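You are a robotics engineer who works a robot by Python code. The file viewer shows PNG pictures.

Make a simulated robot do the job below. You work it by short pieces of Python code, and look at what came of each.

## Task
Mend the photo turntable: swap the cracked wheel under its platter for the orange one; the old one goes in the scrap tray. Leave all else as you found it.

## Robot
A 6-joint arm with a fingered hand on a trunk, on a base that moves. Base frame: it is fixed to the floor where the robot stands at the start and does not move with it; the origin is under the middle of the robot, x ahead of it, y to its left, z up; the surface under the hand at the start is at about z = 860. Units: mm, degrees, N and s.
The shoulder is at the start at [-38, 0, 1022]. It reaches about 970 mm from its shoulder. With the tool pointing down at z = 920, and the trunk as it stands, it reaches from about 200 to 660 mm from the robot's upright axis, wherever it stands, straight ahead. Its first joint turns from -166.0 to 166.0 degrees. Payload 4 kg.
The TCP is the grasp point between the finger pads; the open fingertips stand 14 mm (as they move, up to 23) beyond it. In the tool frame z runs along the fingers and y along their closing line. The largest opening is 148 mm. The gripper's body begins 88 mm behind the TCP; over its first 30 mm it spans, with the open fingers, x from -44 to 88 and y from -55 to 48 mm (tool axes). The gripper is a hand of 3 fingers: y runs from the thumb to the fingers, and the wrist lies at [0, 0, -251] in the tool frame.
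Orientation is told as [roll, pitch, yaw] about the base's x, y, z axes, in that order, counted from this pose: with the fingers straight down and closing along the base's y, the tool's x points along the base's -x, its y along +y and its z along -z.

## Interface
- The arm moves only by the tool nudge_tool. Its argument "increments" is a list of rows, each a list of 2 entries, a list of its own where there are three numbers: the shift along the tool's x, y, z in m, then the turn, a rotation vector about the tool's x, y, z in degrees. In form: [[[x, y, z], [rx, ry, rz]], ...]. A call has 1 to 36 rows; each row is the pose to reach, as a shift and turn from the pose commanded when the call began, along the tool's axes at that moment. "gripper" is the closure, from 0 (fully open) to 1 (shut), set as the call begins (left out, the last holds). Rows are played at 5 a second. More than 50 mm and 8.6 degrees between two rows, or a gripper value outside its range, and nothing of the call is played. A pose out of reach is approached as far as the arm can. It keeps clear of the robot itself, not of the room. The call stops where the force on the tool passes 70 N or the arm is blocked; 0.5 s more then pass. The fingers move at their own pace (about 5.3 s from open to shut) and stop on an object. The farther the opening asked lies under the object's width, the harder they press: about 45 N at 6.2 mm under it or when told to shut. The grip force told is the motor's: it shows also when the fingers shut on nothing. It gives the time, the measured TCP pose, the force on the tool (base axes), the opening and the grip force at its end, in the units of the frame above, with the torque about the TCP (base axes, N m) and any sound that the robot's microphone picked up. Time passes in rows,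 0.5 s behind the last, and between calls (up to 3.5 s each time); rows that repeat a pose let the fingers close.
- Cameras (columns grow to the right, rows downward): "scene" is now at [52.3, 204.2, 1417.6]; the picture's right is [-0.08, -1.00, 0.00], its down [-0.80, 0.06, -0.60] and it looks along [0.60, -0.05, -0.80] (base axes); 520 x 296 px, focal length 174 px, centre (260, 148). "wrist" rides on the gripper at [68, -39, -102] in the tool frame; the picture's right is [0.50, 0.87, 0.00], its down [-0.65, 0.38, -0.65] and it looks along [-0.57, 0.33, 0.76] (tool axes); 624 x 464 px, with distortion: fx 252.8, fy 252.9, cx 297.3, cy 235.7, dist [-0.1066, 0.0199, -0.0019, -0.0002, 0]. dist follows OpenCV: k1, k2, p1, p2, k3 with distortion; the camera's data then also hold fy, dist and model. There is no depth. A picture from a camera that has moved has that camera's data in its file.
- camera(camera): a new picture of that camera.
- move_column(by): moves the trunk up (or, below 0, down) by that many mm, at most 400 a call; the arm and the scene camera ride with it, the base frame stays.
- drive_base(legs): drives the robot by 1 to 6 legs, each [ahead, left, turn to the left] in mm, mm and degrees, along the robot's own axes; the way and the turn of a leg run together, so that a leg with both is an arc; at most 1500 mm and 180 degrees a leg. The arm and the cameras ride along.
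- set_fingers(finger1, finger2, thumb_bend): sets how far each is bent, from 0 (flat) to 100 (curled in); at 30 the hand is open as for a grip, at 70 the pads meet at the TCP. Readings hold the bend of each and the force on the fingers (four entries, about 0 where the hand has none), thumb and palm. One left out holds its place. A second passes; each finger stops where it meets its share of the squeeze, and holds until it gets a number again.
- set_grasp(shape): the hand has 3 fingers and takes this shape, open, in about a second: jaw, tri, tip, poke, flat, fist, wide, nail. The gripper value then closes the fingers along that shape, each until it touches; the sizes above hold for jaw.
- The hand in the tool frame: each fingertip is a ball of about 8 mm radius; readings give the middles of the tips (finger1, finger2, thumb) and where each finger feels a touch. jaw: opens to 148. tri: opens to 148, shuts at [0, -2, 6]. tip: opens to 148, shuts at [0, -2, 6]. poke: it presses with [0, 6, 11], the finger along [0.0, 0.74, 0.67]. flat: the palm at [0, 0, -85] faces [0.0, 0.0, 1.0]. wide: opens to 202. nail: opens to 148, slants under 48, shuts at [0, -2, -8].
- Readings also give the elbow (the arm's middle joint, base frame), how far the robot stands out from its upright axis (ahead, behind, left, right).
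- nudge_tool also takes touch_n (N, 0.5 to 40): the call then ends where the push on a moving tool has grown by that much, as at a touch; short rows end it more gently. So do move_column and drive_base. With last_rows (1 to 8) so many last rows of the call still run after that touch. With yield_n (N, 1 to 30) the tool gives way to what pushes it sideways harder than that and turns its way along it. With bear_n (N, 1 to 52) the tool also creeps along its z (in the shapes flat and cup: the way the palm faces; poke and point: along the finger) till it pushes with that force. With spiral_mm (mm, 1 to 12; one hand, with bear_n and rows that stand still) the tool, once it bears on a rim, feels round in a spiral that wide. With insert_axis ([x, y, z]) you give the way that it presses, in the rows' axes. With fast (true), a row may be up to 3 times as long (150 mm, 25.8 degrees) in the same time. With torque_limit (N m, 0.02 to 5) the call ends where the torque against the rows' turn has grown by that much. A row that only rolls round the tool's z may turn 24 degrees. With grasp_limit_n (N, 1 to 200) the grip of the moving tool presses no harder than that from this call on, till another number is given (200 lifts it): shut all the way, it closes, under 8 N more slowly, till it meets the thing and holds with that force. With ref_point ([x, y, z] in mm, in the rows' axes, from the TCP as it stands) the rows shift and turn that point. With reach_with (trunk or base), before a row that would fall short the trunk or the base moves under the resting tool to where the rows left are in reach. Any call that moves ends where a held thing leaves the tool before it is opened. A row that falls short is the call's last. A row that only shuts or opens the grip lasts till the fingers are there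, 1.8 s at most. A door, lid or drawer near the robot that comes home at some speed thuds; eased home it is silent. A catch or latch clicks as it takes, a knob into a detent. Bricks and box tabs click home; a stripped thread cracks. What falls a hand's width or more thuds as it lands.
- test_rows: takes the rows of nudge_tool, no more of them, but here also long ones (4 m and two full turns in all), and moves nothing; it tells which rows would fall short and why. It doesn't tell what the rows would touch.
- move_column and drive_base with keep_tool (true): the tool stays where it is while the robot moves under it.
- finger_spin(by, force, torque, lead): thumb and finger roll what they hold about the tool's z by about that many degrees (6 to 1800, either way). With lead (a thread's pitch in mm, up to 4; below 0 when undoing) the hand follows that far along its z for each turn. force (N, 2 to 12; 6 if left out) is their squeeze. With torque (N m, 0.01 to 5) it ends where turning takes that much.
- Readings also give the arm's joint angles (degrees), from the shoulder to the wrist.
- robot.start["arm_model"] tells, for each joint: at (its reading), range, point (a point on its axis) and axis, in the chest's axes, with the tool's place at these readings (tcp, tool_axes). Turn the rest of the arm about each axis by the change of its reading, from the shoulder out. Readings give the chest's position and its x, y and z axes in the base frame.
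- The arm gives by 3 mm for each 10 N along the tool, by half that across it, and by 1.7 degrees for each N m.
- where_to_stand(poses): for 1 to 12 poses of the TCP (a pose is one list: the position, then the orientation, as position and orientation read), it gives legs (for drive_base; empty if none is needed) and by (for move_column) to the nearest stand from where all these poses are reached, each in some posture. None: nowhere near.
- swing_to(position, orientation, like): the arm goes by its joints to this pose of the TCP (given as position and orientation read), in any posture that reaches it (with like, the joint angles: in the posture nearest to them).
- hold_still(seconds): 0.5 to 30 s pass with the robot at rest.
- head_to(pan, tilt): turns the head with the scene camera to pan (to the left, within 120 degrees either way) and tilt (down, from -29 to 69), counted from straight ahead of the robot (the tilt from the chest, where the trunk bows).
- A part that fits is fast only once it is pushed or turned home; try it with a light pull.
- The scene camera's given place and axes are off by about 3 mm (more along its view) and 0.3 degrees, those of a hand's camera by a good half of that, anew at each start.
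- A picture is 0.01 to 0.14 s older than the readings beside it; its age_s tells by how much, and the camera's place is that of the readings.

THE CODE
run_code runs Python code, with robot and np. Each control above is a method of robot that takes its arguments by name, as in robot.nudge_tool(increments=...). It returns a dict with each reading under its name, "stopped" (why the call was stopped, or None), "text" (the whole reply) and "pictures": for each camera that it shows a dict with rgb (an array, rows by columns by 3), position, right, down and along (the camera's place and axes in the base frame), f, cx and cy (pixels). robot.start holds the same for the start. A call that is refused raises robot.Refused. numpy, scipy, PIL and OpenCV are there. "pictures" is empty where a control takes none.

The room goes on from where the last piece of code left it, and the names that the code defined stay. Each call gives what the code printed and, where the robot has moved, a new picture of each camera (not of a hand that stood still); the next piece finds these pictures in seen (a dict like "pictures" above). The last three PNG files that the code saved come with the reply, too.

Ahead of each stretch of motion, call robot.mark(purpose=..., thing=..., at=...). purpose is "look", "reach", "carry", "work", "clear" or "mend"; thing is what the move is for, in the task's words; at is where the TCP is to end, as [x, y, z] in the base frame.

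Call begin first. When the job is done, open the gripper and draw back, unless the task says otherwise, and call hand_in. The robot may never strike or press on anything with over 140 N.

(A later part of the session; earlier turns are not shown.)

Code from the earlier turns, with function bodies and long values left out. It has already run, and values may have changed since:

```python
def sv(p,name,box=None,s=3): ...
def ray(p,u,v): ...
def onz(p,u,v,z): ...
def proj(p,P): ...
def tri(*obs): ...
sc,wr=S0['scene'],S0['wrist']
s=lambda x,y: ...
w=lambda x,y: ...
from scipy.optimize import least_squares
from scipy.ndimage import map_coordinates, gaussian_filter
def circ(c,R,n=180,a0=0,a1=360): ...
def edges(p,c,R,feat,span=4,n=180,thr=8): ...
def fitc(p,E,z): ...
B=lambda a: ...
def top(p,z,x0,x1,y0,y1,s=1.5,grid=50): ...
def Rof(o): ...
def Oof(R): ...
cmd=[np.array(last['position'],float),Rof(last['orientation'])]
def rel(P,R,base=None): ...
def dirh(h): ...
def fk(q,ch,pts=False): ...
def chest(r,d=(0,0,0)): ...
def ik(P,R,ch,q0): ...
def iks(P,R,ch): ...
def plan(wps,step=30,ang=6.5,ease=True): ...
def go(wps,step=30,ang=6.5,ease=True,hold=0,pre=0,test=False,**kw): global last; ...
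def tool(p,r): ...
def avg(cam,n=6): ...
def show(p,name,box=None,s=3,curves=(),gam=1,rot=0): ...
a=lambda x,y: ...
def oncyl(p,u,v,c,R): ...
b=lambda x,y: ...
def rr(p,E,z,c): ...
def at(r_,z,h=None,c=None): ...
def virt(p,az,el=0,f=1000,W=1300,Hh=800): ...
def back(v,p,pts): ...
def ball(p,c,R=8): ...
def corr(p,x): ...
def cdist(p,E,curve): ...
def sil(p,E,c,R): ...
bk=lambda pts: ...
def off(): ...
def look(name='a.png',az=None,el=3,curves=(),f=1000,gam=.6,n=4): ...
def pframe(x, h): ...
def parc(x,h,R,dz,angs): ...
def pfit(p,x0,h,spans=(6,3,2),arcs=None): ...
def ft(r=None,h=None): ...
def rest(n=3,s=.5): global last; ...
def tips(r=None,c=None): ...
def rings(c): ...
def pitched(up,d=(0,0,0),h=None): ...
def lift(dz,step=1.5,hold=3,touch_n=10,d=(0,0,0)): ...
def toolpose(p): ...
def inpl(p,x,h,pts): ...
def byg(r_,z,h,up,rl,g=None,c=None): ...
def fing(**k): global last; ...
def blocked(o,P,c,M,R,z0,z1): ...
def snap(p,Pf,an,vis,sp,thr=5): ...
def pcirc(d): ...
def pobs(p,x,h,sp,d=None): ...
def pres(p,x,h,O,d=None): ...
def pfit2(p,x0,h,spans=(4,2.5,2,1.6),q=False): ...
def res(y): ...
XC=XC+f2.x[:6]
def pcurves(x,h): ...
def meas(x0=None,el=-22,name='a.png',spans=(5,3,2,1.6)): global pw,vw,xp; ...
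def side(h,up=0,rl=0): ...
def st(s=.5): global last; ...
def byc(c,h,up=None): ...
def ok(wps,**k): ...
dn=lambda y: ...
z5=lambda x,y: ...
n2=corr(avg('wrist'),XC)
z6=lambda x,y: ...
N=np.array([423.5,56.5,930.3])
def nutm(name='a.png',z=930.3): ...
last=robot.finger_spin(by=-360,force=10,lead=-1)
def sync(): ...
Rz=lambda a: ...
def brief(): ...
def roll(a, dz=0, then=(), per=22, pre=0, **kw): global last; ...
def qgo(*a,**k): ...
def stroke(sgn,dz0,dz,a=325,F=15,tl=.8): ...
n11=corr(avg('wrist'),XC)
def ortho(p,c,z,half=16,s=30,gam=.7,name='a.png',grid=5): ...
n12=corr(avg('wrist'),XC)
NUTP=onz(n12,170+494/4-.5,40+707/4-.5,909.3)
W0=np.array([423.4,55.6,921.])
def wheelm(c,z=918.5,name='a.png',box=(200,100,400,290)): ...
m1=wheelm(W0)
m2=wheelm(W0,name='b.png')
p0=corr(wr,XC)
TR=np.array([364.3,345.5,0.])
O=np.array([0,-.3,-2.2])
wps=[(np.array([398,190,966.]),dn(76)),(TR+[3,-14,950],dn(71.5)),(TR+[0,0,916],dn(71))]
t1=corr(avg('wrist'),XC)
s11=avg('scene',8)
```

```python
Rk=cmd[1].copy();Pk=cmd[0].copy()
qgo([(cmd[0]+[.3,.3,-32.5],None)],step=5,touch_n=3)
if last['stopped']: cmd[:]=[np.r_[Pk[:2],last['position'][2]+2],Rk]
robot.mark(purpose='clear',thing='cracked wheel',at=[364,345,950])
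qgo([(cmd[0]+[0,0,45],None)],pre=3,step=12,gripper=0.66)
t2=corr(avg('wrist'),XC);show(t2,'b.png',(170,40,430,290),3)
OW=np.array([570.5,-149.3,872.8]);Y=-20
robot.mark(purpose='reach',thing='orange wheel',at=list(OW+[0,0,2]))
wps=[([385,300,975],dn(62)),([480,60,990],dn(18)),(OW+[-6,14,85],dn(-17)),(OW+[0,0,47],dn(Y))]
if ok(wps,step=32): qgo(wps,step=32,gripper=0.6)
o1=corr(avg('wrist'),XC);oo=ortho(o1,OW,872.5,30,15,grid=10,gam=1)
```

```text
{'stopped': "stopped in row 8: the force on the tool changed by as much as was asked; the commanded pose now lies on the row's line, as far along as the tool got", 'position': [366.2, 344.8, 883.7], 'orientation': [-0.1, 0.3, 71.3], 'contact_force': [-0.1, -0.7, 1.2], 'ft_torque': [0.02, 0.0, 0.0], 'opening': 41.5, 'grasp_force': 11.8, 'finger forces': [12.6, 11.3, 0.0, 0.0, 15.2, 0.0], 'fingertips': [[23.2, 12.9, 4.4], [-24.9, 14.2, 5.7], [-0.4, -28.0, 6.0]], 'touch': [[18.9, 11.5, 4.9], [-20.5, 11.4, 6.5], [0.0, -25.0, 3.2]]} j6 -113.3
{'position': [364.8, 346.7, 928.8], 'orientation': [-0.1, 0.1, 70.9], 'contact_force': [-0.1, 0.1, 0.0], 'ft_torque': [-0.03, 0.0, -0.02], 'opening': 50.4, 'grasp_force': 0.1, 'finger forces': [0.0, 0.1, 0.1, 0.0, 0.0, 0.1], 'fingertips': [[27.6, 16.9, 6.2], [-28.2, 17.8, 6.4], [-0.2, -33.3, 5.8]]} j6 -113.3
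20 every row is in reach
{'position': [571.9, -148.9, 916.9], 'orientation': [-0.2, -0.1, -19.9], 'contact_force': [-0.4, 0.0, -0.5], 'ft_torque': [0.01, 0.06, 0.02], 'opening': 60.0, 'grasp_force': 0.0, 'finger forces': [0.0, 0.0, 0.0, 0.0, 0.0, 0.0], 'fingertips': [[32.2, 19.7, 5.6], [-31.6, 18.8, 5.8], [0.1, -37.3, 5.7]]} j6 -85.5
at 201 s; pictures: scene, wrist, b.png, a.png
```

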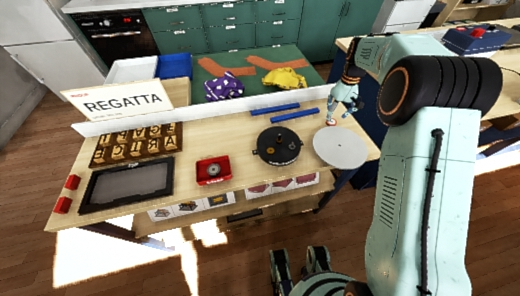

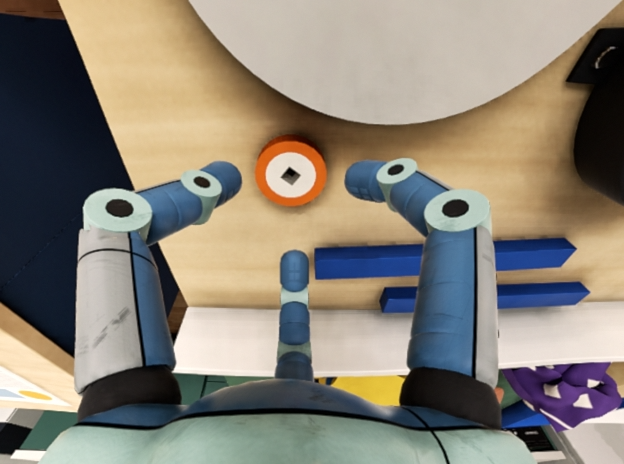

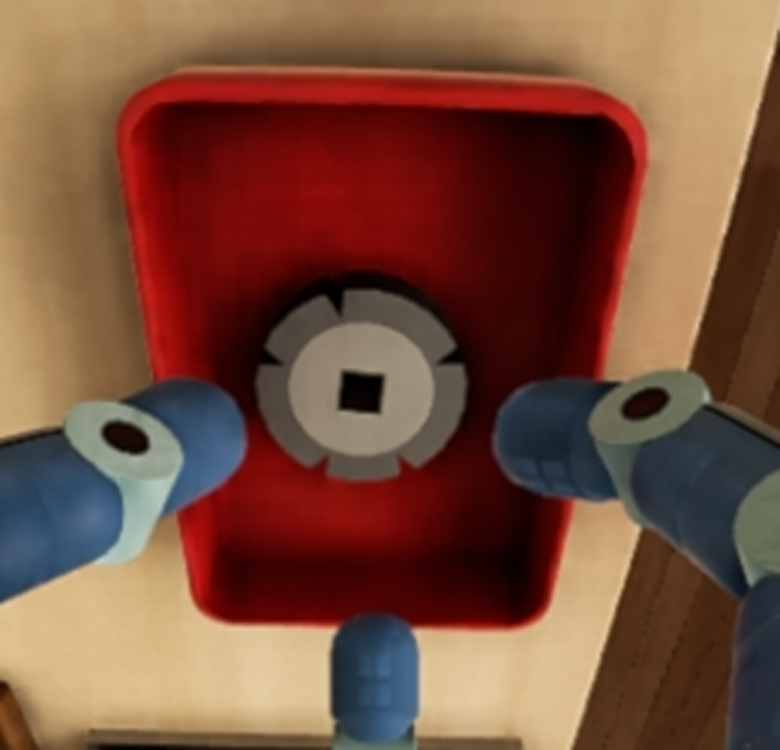

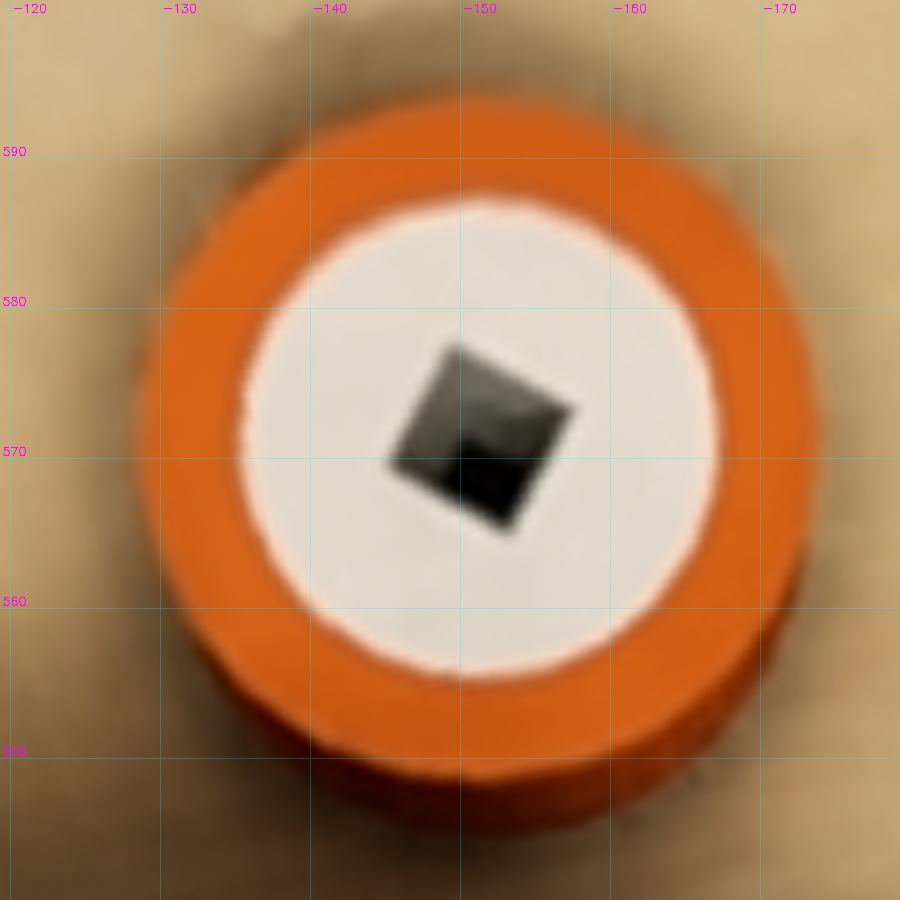

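```python
OW=np.array([571.2,-151.0,872.5]);O=np.array([.8,.4,-2.6])
qgo([(OW-O+[0,0,10],None)],step=12)
Rk=cmd[1].copy();Pk=cmd[0].copy()
qgo([(OW-O+[0,0,1.5],None)],step=3,touch_n=3)
if last['stopped']: cmd[:]=[np.r_[Pk[:2],last['position'][2]+2.6],Rk]
qgo([],pre=6,gripper=1.0,grasp_limit_n=12)
o2=wheelm(OW,872.5)
```

```text
{'position': [571.0, -151.5, 882.2], 'orientation': [-0.1, -0.2, -19.9], 'contact_force': [0.8, -0.5, 0.1], 'ft_torque': [0.01, 0.03, -0.02], 'opening': 60.0, 'grasp_force': 0.0, 'finger forces': [0.1, 0.0, 0.0, 0.0, 0.0, 0.1], 'fingertips': [[32.2, 19.7, 5.6], [-31.6, 18.8, 5.8], [0.1, -37.3, 5.7]]} j6 -85.8
{'position': [571.2, -151.1, 874.9], 'orientation': [-0.1, -0.2, -19.9], 'contact_force': [-0.5, -0.2, 1.7], 'ft_torque': [0.03, 0.01, -0.01], 'opening': 60.0, 'grasp_force': 0.0, 'finger forces': [1.4, 0.0, 0.0, 0.0, 0.0, 0.1], 'fingertips': [[32.2, 19.7, 5.6], [-31.6, 18.8, 5.8], [0.1, -37.3, 5.7]], 'touch': [[31.8, 17.9, 15.2], None, None]} j6 -85.8
{'position': [571.3, -151.2, 874.4], 'orientation': [-0.1, -0.2, -19.9], 'contact_force': [0.4, 0.2, 0.5], 'mean force': [0.1, 0.26, 0.97], 'ft_torque': [-0.01, -0.01, -0.01], 'opening': 43.2, 'grasp_force': 12.4, 'finger forces': [9.7, 10.1, 0.0, 0.1, 10.1, 0.0], 'fingertips': [[23.7, 14.4, 4.4], [-24.3, 14.2, 5.7], [-0.9, -27.8, 4.5]], 'touch': [[20.2, 12.1, 5.6], [-19.1, 11.8, 6.1], [0.2, -23.8, 5.3]]} j6 -85.8
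at 206 s; pictures: scene, wrist, a.png
```

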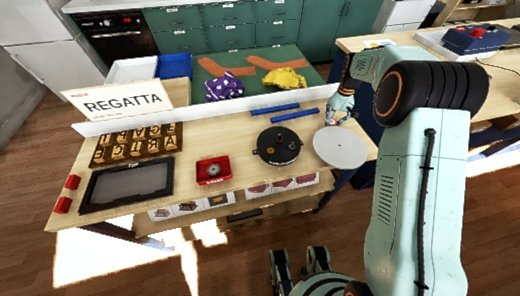

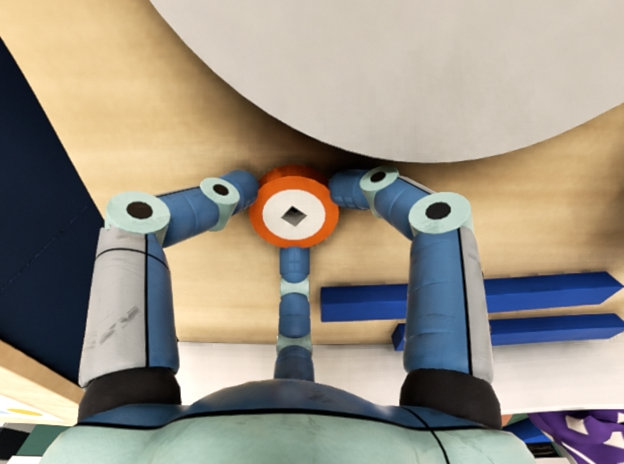

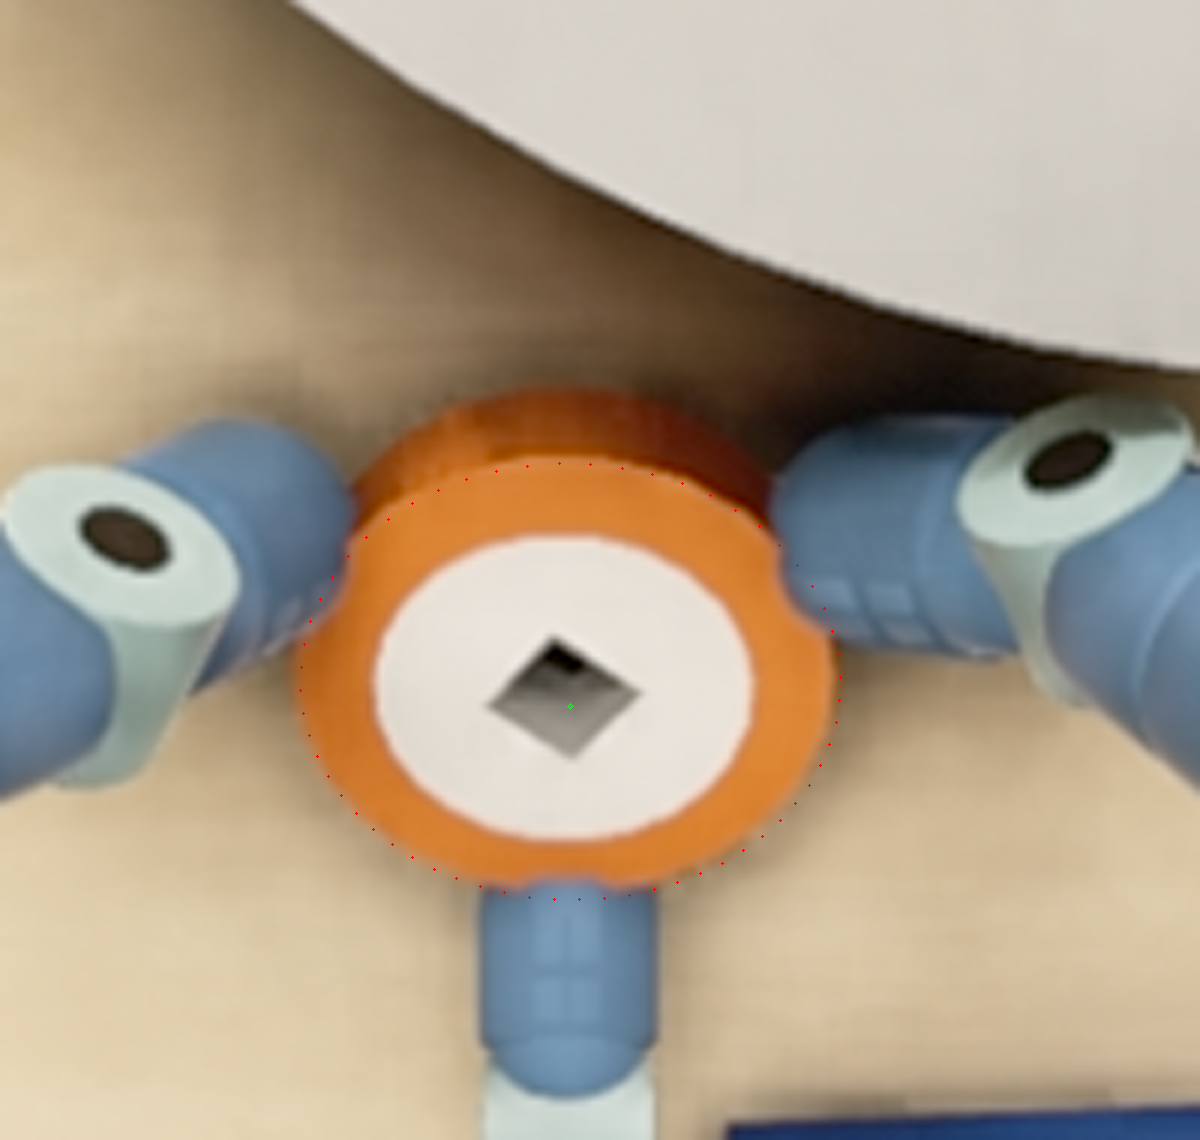

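```python
Y=-67;W0=np.array([423.3,55.5,921.]);O=np.array([0,0,-2.4])
robot.mark(purpose='carry',thing='orange wheel',at=list(W0))
wps=[(cmd[0]+[0,0,35],None),([545,-115,945],dn(-29)),([440,32,960],dn(Y))]
if ok(wps,step=24): qgo(wps,step=24)
o3=corr(avg('wrist'),XC);oo=ortho(o3,W0,906.5,16,30,gam=.6);ortho(o3,last['position'],last['position'][2]-2.3,16,30,gam=1,name='b.png');print(o3['position'])
```

```text
13 every row is in reach
{'position': [441.1, 30.9, 957.1], 'orientation': [0.3, -0.3, -66.9], 'contact_force': [0.0, 0.1, -0.2], 'ft_torque': [-0.02, 0.0, 0.02], 'opening': 43.0, 'grasp_force': 12.4, 'finger forces': [9.9, 9.6, 0.1, 0.1, 10.9, 0.0], 'fingertips': [[25.8, 14.3, 4.6], [-24.3, 14.2, 5.7], [-0.9, -27.8, 4.5]], 'touch': [[20.2, 11.1, 5.3], [-19.0, 11.2, 5.1], [-0.2, -23.2, 5.1]]} j6 -18.3
[ 379.26   78.89 1058.54]
at 209 s; pictures: scene, wrist, a.png, b.png
```

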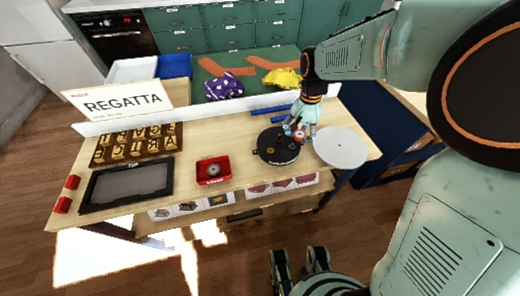

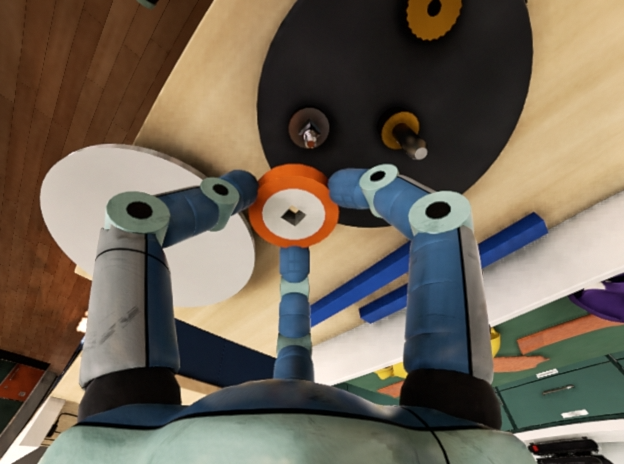

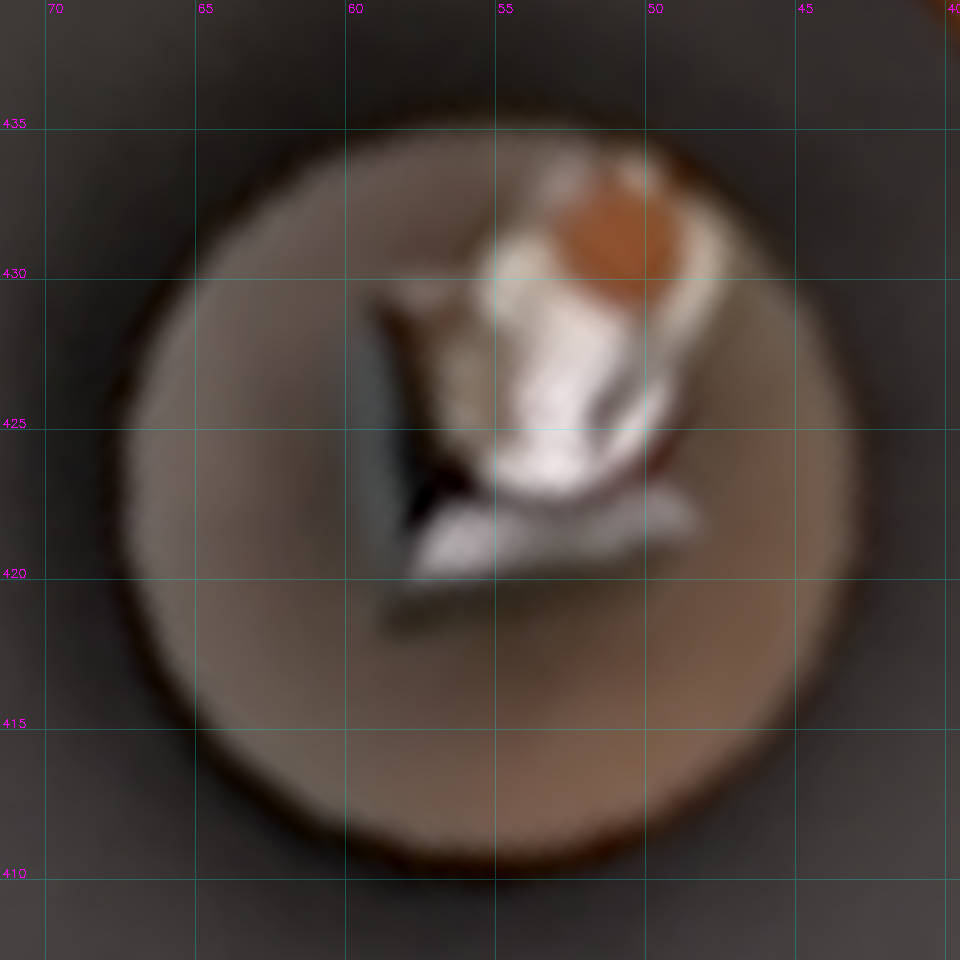

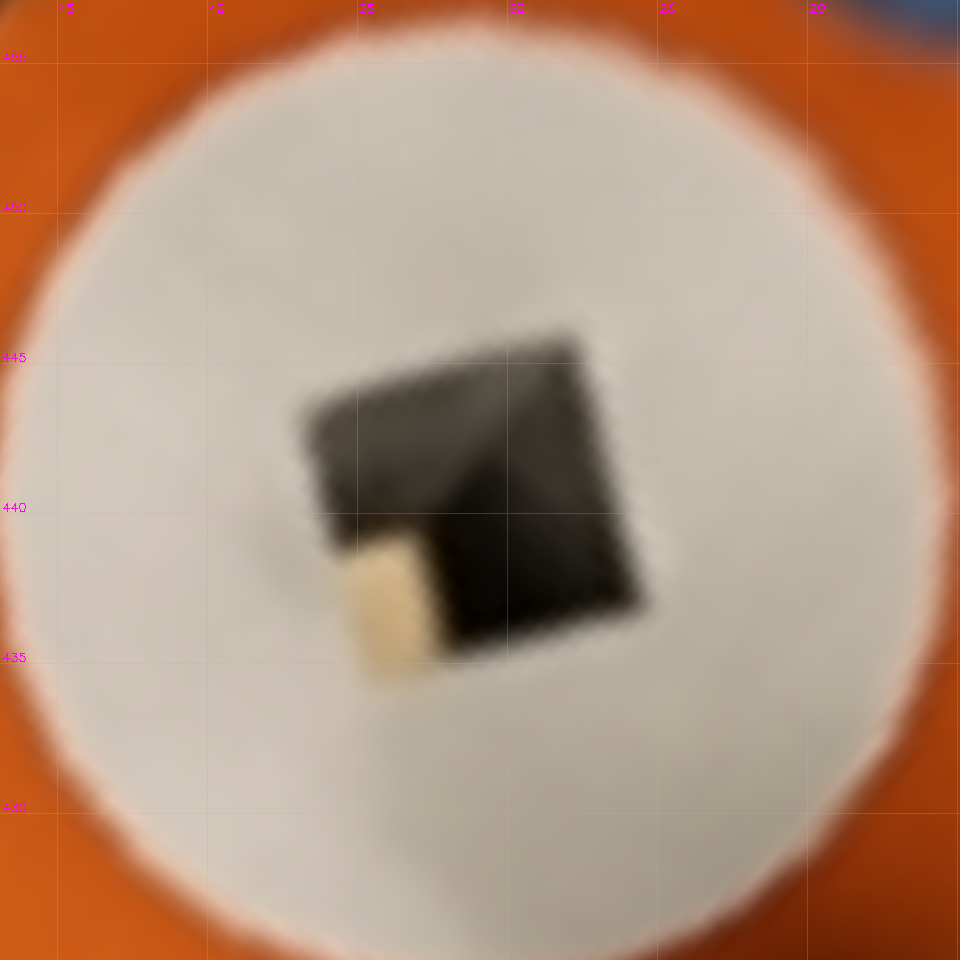

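```python
P=cmd[0]+[-16.9,24.0,0]
qgo([(P+[1,-1.5,-3],None),(P+[0,0,-9],None)],step=10)
Rk=cmd[1].copy();Pk=cmd[0].copy()
qgo([(P+[0,0,-22.5],None)],step=3,touch_n=3)
if last['stopped']: cmd[:]=[np.r_[Pk[:2],last['position'][2]+2.4],Rk]
o4=wheelm(W0,last['position'][2]-2.3)
```

```text
{'position': [424.5, 55.8, 947.1], 'orientation': [0.2, -0.2, -66.8], 'contact_force': [0.1, 0.8, -0.2], 'ft_torque': [0.02, -0.02, 0.01], 'opening': 43.0, 'grasp_force': 12.2, 'finger forces': [9.9, 9.6, 0.0, 0.0, 10.9, 0.1], 'fingertips': [[25.8, 14.3, 4.6], [-24.3, 14.2, 5.7], [-0.9, -27.8, 4.5]], 'touch': [[20.3, 11.3, 5.3], [-19.1, 11.1, 4.5], [-0.1, -22.9, 4.1]]} j6 -14.7
{'position': [424.1, 55.1, 934.4], 'orientation': [0.2, -0.2, -66.8], 'contact_force': [0.2, 0.0, -0.3], 'ft_torque': [0.02, 0.0, 0.0], 'opening': 43.0, 'grasp_force': 12.1, 'finger forces': [9.3, 10.7, 0.1, 0.1, 10.7, 0.0], 'fingertips': [[23.8, 14.3, 5.0], [-24.3, 14.2, 5.7], [-0.9, -27.8, 4.5]], 'touch': [[19.4, 12.0, 4.2], [-19.7, 10.8, 4.7], [-0.5, -22.1, 5.1]]} j6 -14.6
at 212 s; pictures: scene, wrist, a.png
```

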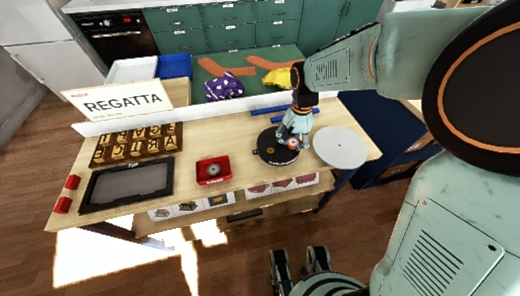

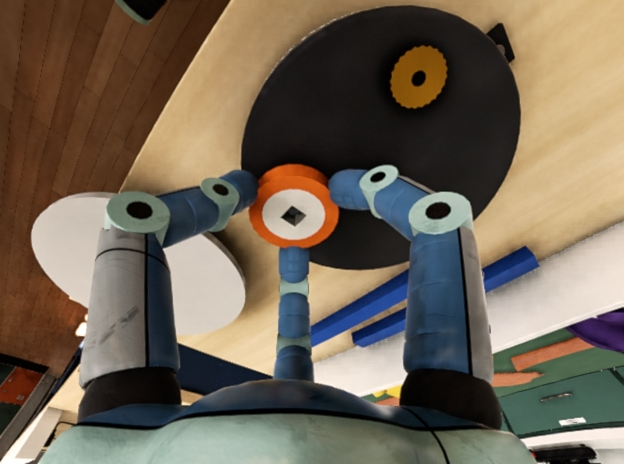

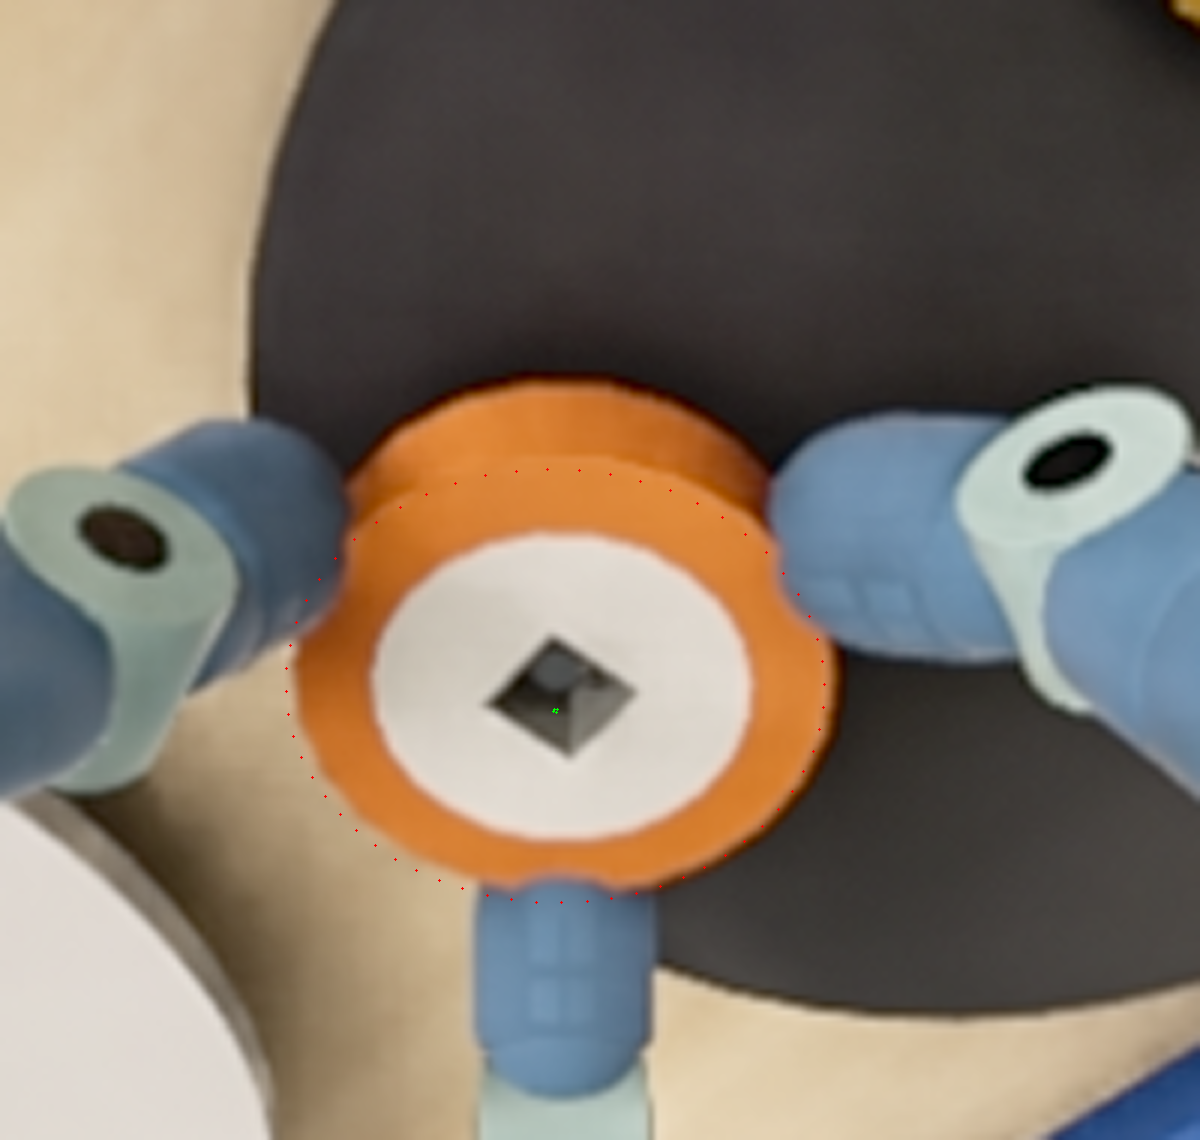

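```python
Rk=cmd[1].copy();Pk=cmd[0].copy()
qgo([(Pk+[0,0,-16.5],None)],step=2.5,hold=2,touch_n=7)
if last['stopped']: cmd[:]=[np.r_[Pk[:2],last['position'][2]+2.4],Rk]
o5=wheelm(W0,918.7)
```

```text
{'stopped': "stopped in row 6: the force on the tool changed by as much as was asked; the commanded pose now lies on the row's line, as far along as the tool got", 'position': [423.4, 57.4, 928.1], 'orientation': [0.2, -0.2, -66.9], 'contact_force': [-0.6, 0.7, -0.6], 'ft_torque': [0.02, 0.01, -0.02], 'opening': 43.6, 'grasp_force': 12.0, 'finger forces': [9.8, 10.3, 0.0, 0.1, 11.9, 0.0], 'fingertips': [[25.2, 14.7, 5.3], [-24.1, 13.3, 4.9], [-0.5, -29.1, 5.5]], 'touch': [[19.5, 10.9, 5.1], [-19.2, 11.5, 5.0], [-0.4, -23.4, 4.8]]} j6 -14.6
at 214 s; pictures: scene, wrist, a.png
```

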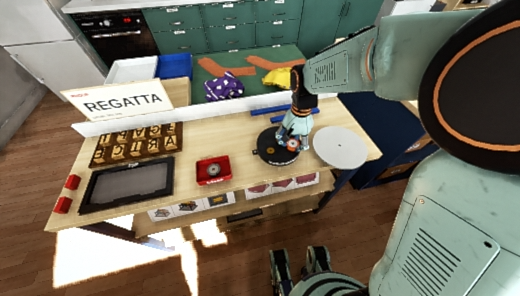

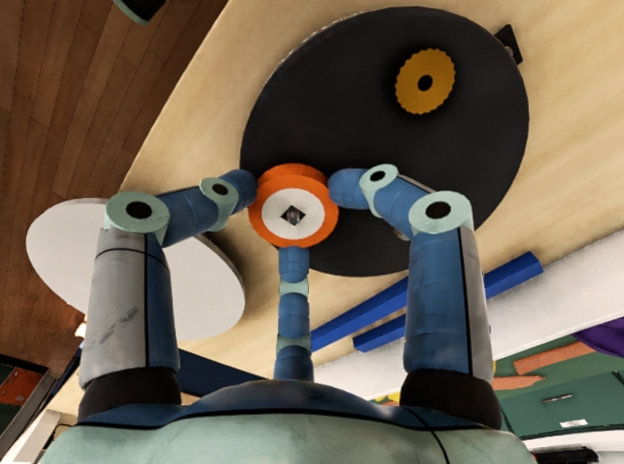

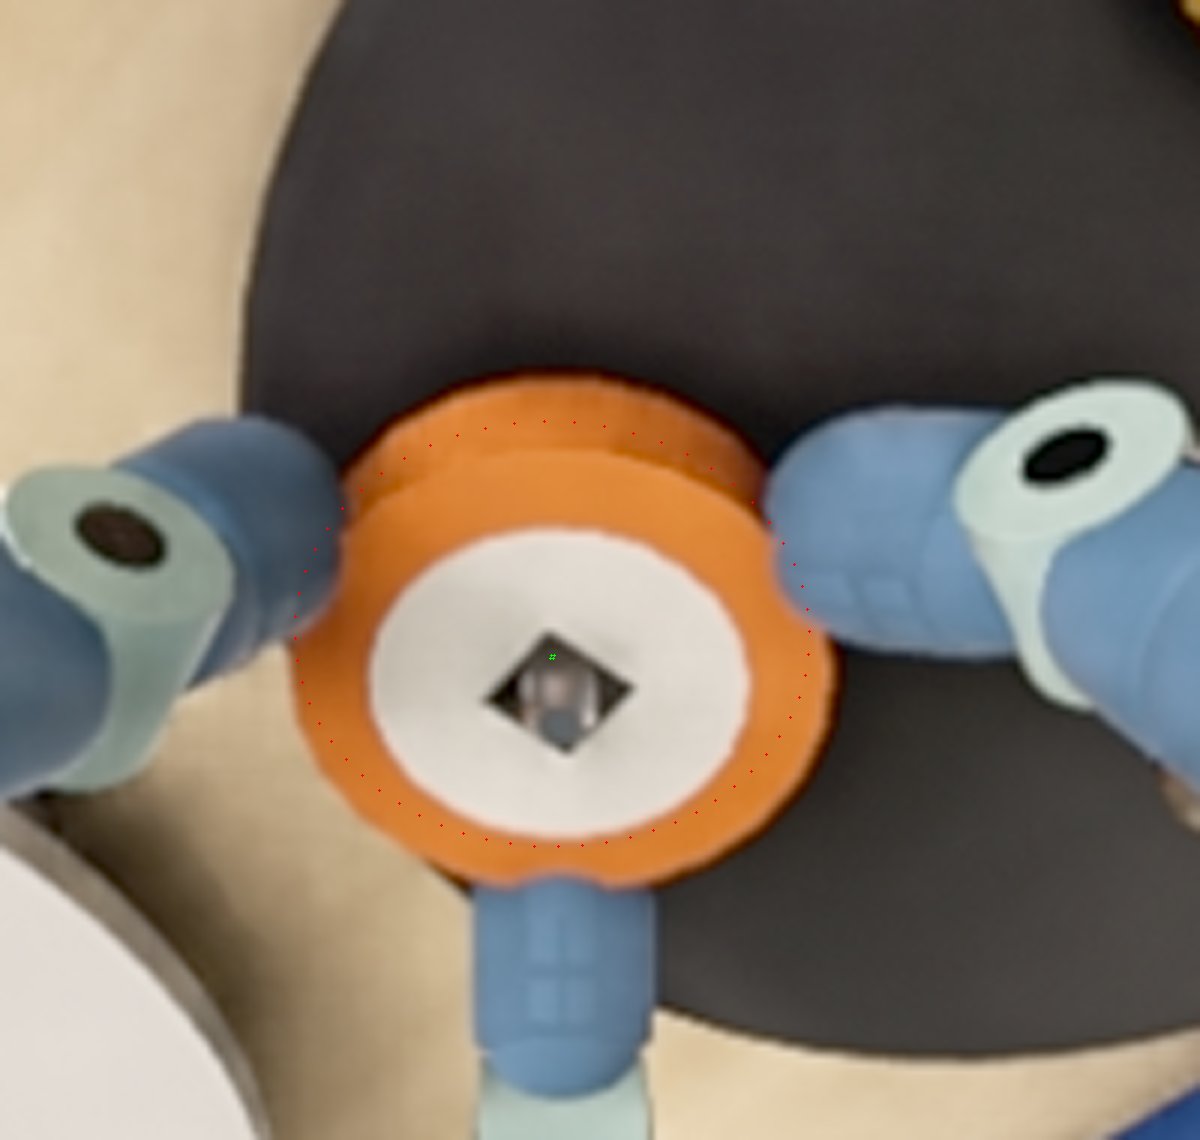

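```python
def sq(p,c0,z,ang0):
    # fit the square hole's edges (bright hub -> dark hole)
    F=np.asarray(p['rgb']).mean(2);x=np.array([c0[0],c0[1],ang0,4.65])
    for it in range(3):
        E=[]
        for k in range(4):
            n=dirh(x[2]+90*k);t=dirh(x[2]+90*k+90)
            for s in np.linspace(-3.6,3.6,13):
                d=np.arange(x[3]-1.2,x[3]+1.2,.03);P=np.r_[x[:2],z]+s*t+d[:,None]*n;uv=proj(p,P)
                v=gaussian_filter(map_coordinates(F,[uv[:,1],uv[:,0]],order=3),3,mode='nearest');g=np.gradient(v,d);i=g.argmax()
                if g[i]>40 and 2<i<len(d)-3:E.append((k,*P[i,:2]))
        E=np.array(E);x=least_squares(lambda y:[(e[1:]-y[:2])@dirh(y[2]+90*e[0])[:2]-y[3] for e in E],x,loss='cauchy',f_scale=.1).x
    return x
zz=lambda x,y:(200+x/6-.5,100+y/6-.5)
for nm,p,z,h,t in (('old open',m1,919,(565,708),(564,795)),('old held',m2,919,(558,707),(555,790)),('new',o5,926,(559,693),(558,725)),('new high',o4,932.3,(561,697),(556,673))):
    x=sq(p,onz(p,*zz(*h),z),z,14.5);s=onz(p,*zz(*t),930.3);print(nm,x,s,x[:2]-s[:2])
print('n11',sq(n11,(423.2,58.2),919,14.5),'n12',sq(n12,(423.2,58.2),919,14.5))
ortho(n12,(423.2,58.2),914,8,60,gam=.4,name='a.png',grid=2);show(o5,'b.png',(273,195,313,235),24,gam=.6)
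```

```text
old open [422.87  54.39  15.     4.64] [422.82  54.47 930.3 ] [ 0.05 -0.08]
old held [423.06  55.78  14.65   4.65] [423.22  55.46 930.3 ] [-0.17  0.33]
new [422.69  56.77  14.35   4.67] [422.51  56.88 930.3 ] [ 0.17 -0.11]
new high [422.53  56.78  14.04   4.62] [421.29  57.08 930.3 ] [ 1.25 -0.31]
n11 [423.16  58.1   14.8    4.74] n12 [422.99  57.68  14.54   4.74]
at 214 s; pictures: a.png, b.png
```

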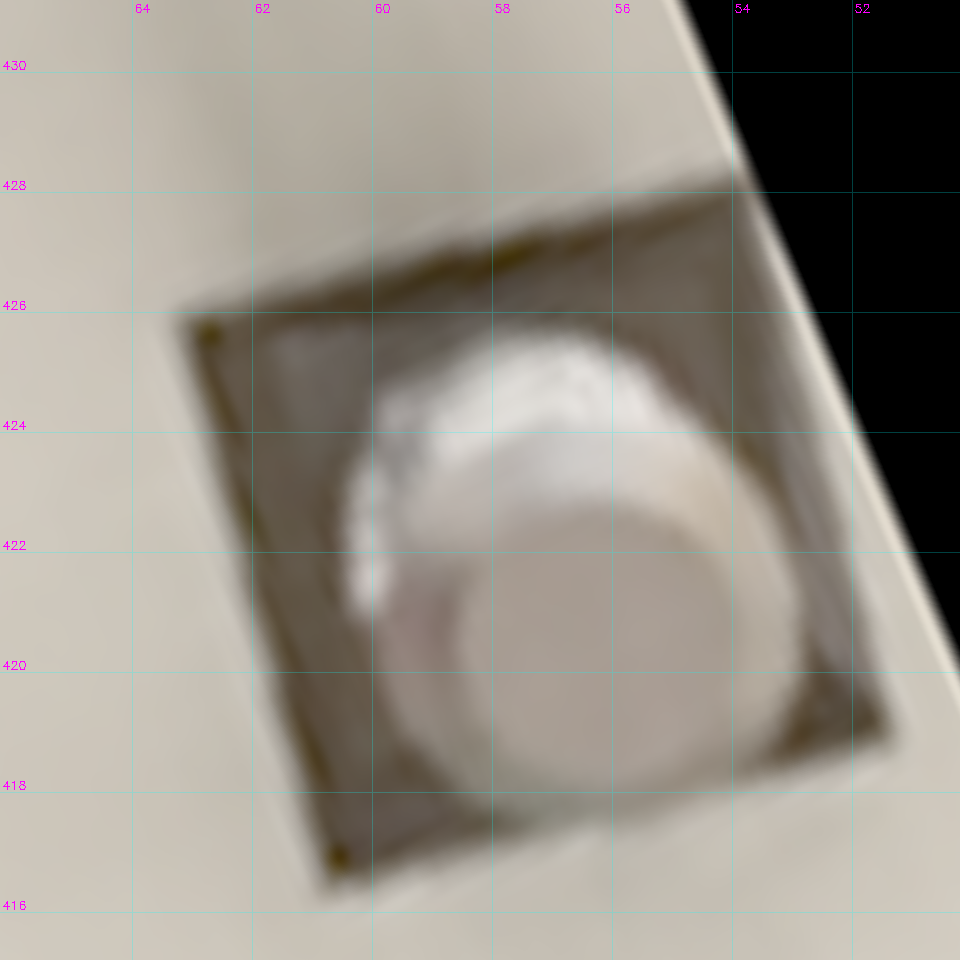

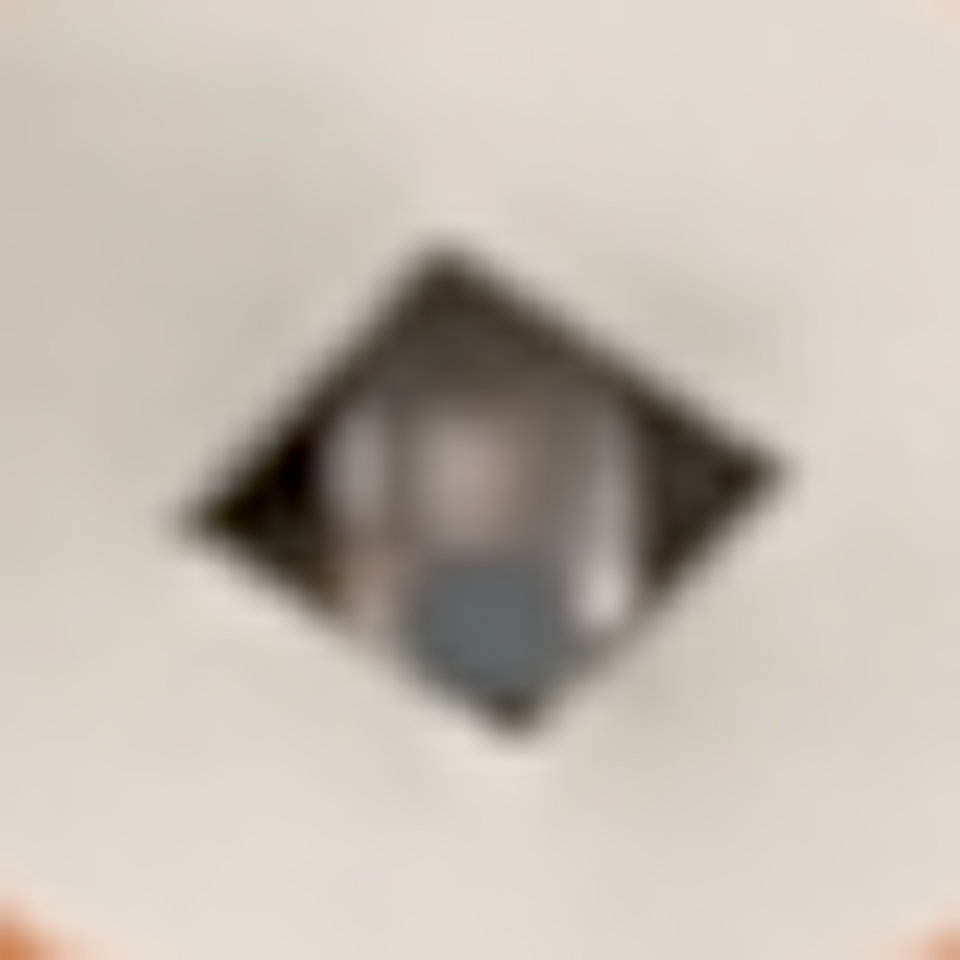

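```python
robot.mark(purpose='work',thing='orange wheel',at=list(W0))
Rk=cmd[1].copy();Pk=cmd[0]+[-.4,.2,0]
qgo([(Pk+[0,0,-10.5],None)],step=2,hold=3,touch_n=16)
if last['stopped']: cmd[:]=[np.r_[Pk[:2],last['position'][2]+2.4],Rk]
o6=wheelm(W0,918.7)
```

```text
{'position': [422.4, 55.3, 920.2], 'orientation': [0.2, -0.2, -66.8], 'contact_force': [1.0, -0.1, 5.4], 'mean force': [0.3, 0.08, 5.55], 'ft_torque': [0.01, 0.07, -0.03], 'opening': 43.4, 'grasp_force': 12.0, 'finger forces': [10.1, 10.8, 0.0, 0.2, 11.7, 0.0], 'fingertips': [[25.2, 14.7, 5.3], [-24.8, 14.0, 5.1], [0.2, -27.3, 4.9]], 'touch': [[19.7, 10.7, 5.3], [-19.0, 11.5, 4.0], [-0.4, -22.9, 4.9]]} j6 -14.5
at 216 s; pictures: scene, wrist, a.png
```

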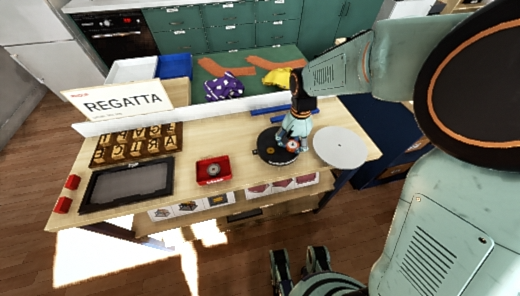

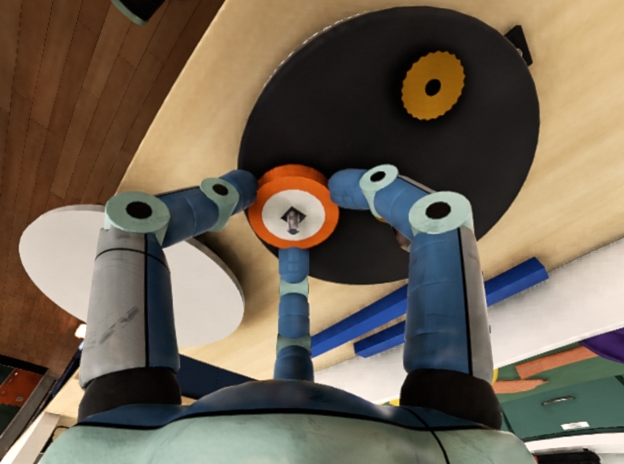

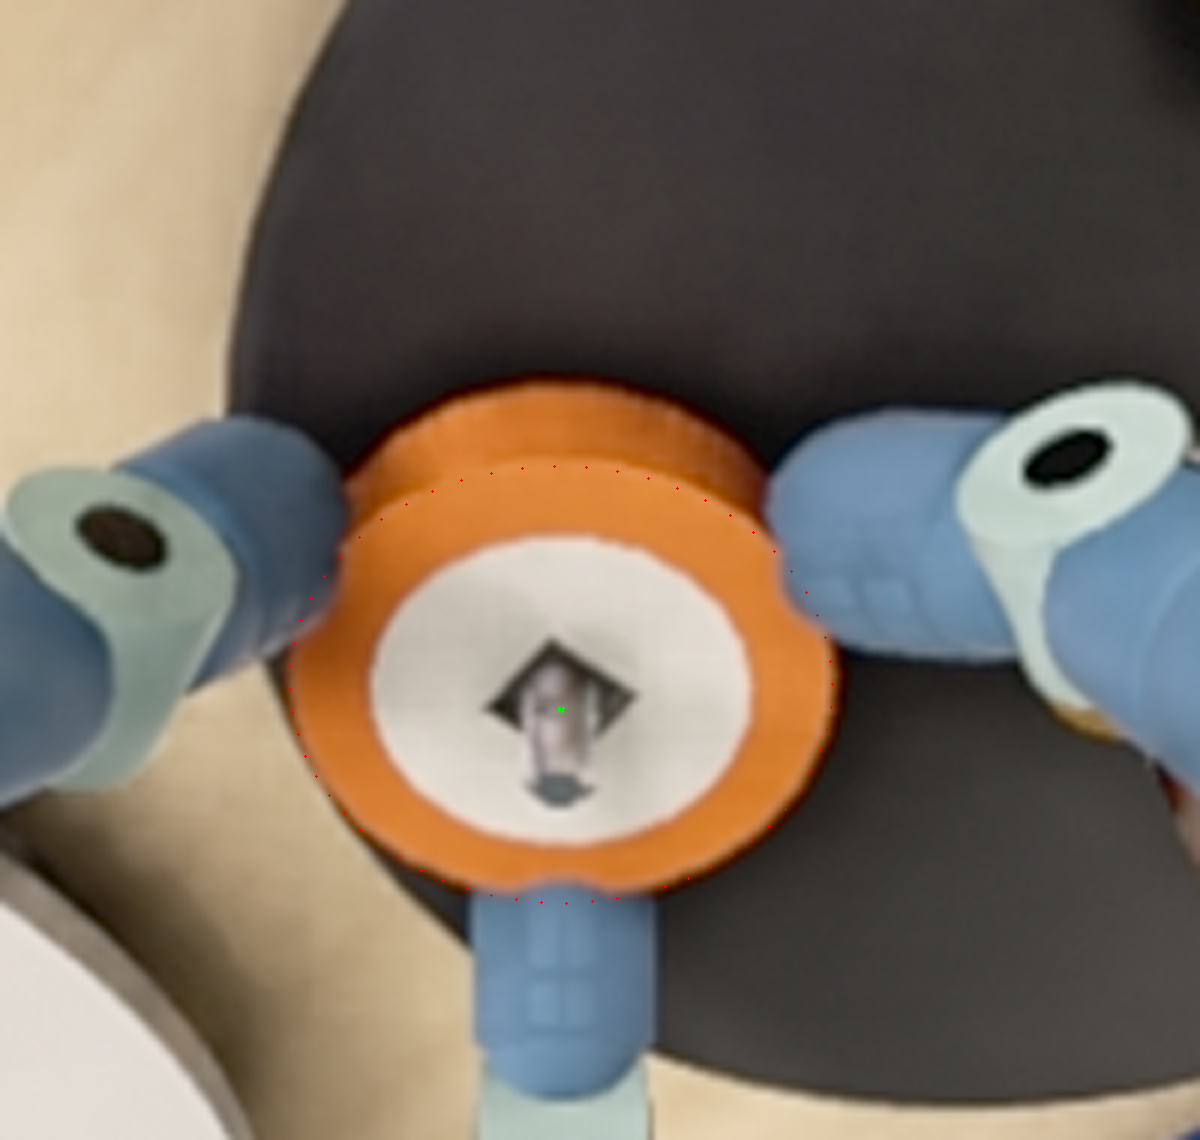

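```python
print(onz(o6,432.5,87.5,909.3),onz(o5,425,82.5,909.3))
NP=np.array([409.4,137.3,913.6]);O=np.array([0,.3,-2.4]);Y=-8
robot.mark(purpose='clear',thing='orange wheel',at=[423,56,960])
qgo([(cmd[0]+[0,0,41],None)],pre=2,step=12,gripper=0.63)
o7=wheelm(W0,918.7,name='b.png')
robot.mark(purpose='reach',thing='nut',at=list(NP))
qgo([([417,95,966],dn(-38)),(NP-O+[0,-2,44],dn(Y-3)),(NP-O+[0,0,25],dn(Y)),(NP-O+[0,0,6],None)],step=13,ang=8,gripper=0.75)
N0=N.copy();N=NP;n13=nutm(z=909.3);N=N0
```

```text
[410.01 135.71 909.3 ] [410.   137.18 909.3 ]
{'position': [424.1, 55.2, 958.4], 'orientation': [0.3, -0.2, -66.8], 'contact_force': [-0.6, 0.4, -0.3], 'ft_torque': [0.0, 0.03, 0.01], 'opening': 55.6, 'grasp_force': 0.1, 'finger forces': [0.0, 0.0, 0.0, 0.0, 0.1, 0.0], 'fingertips': [[30.4, 16.7, 4.2], [-30.1, 16.8, 5.1], [-0.2, -35.2, 6.1]]} j6 -14.7
{'position': [412.0, 135.9, 919.6], 'orientation': [-0.1, 0.0, -8.1], 'contact_force': [-1.0, 0.5, 0.3], 'ft_torque': [-0.02, 0.0, 0.02], 'opening': 37.2, 'grasp_force': 0.1, 'finger forces': [0.1, 0.0, 0.0, 0.1, 0.0, 0.0], 'fingertips': [[22.9, 12.7, 5.2], [-22.5, 13.3, 6.0], [-0.3, -26.3, 5.8]]} j6 -61.1
at 222 s; pictures: scene, wrist, b.png, a.png
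```

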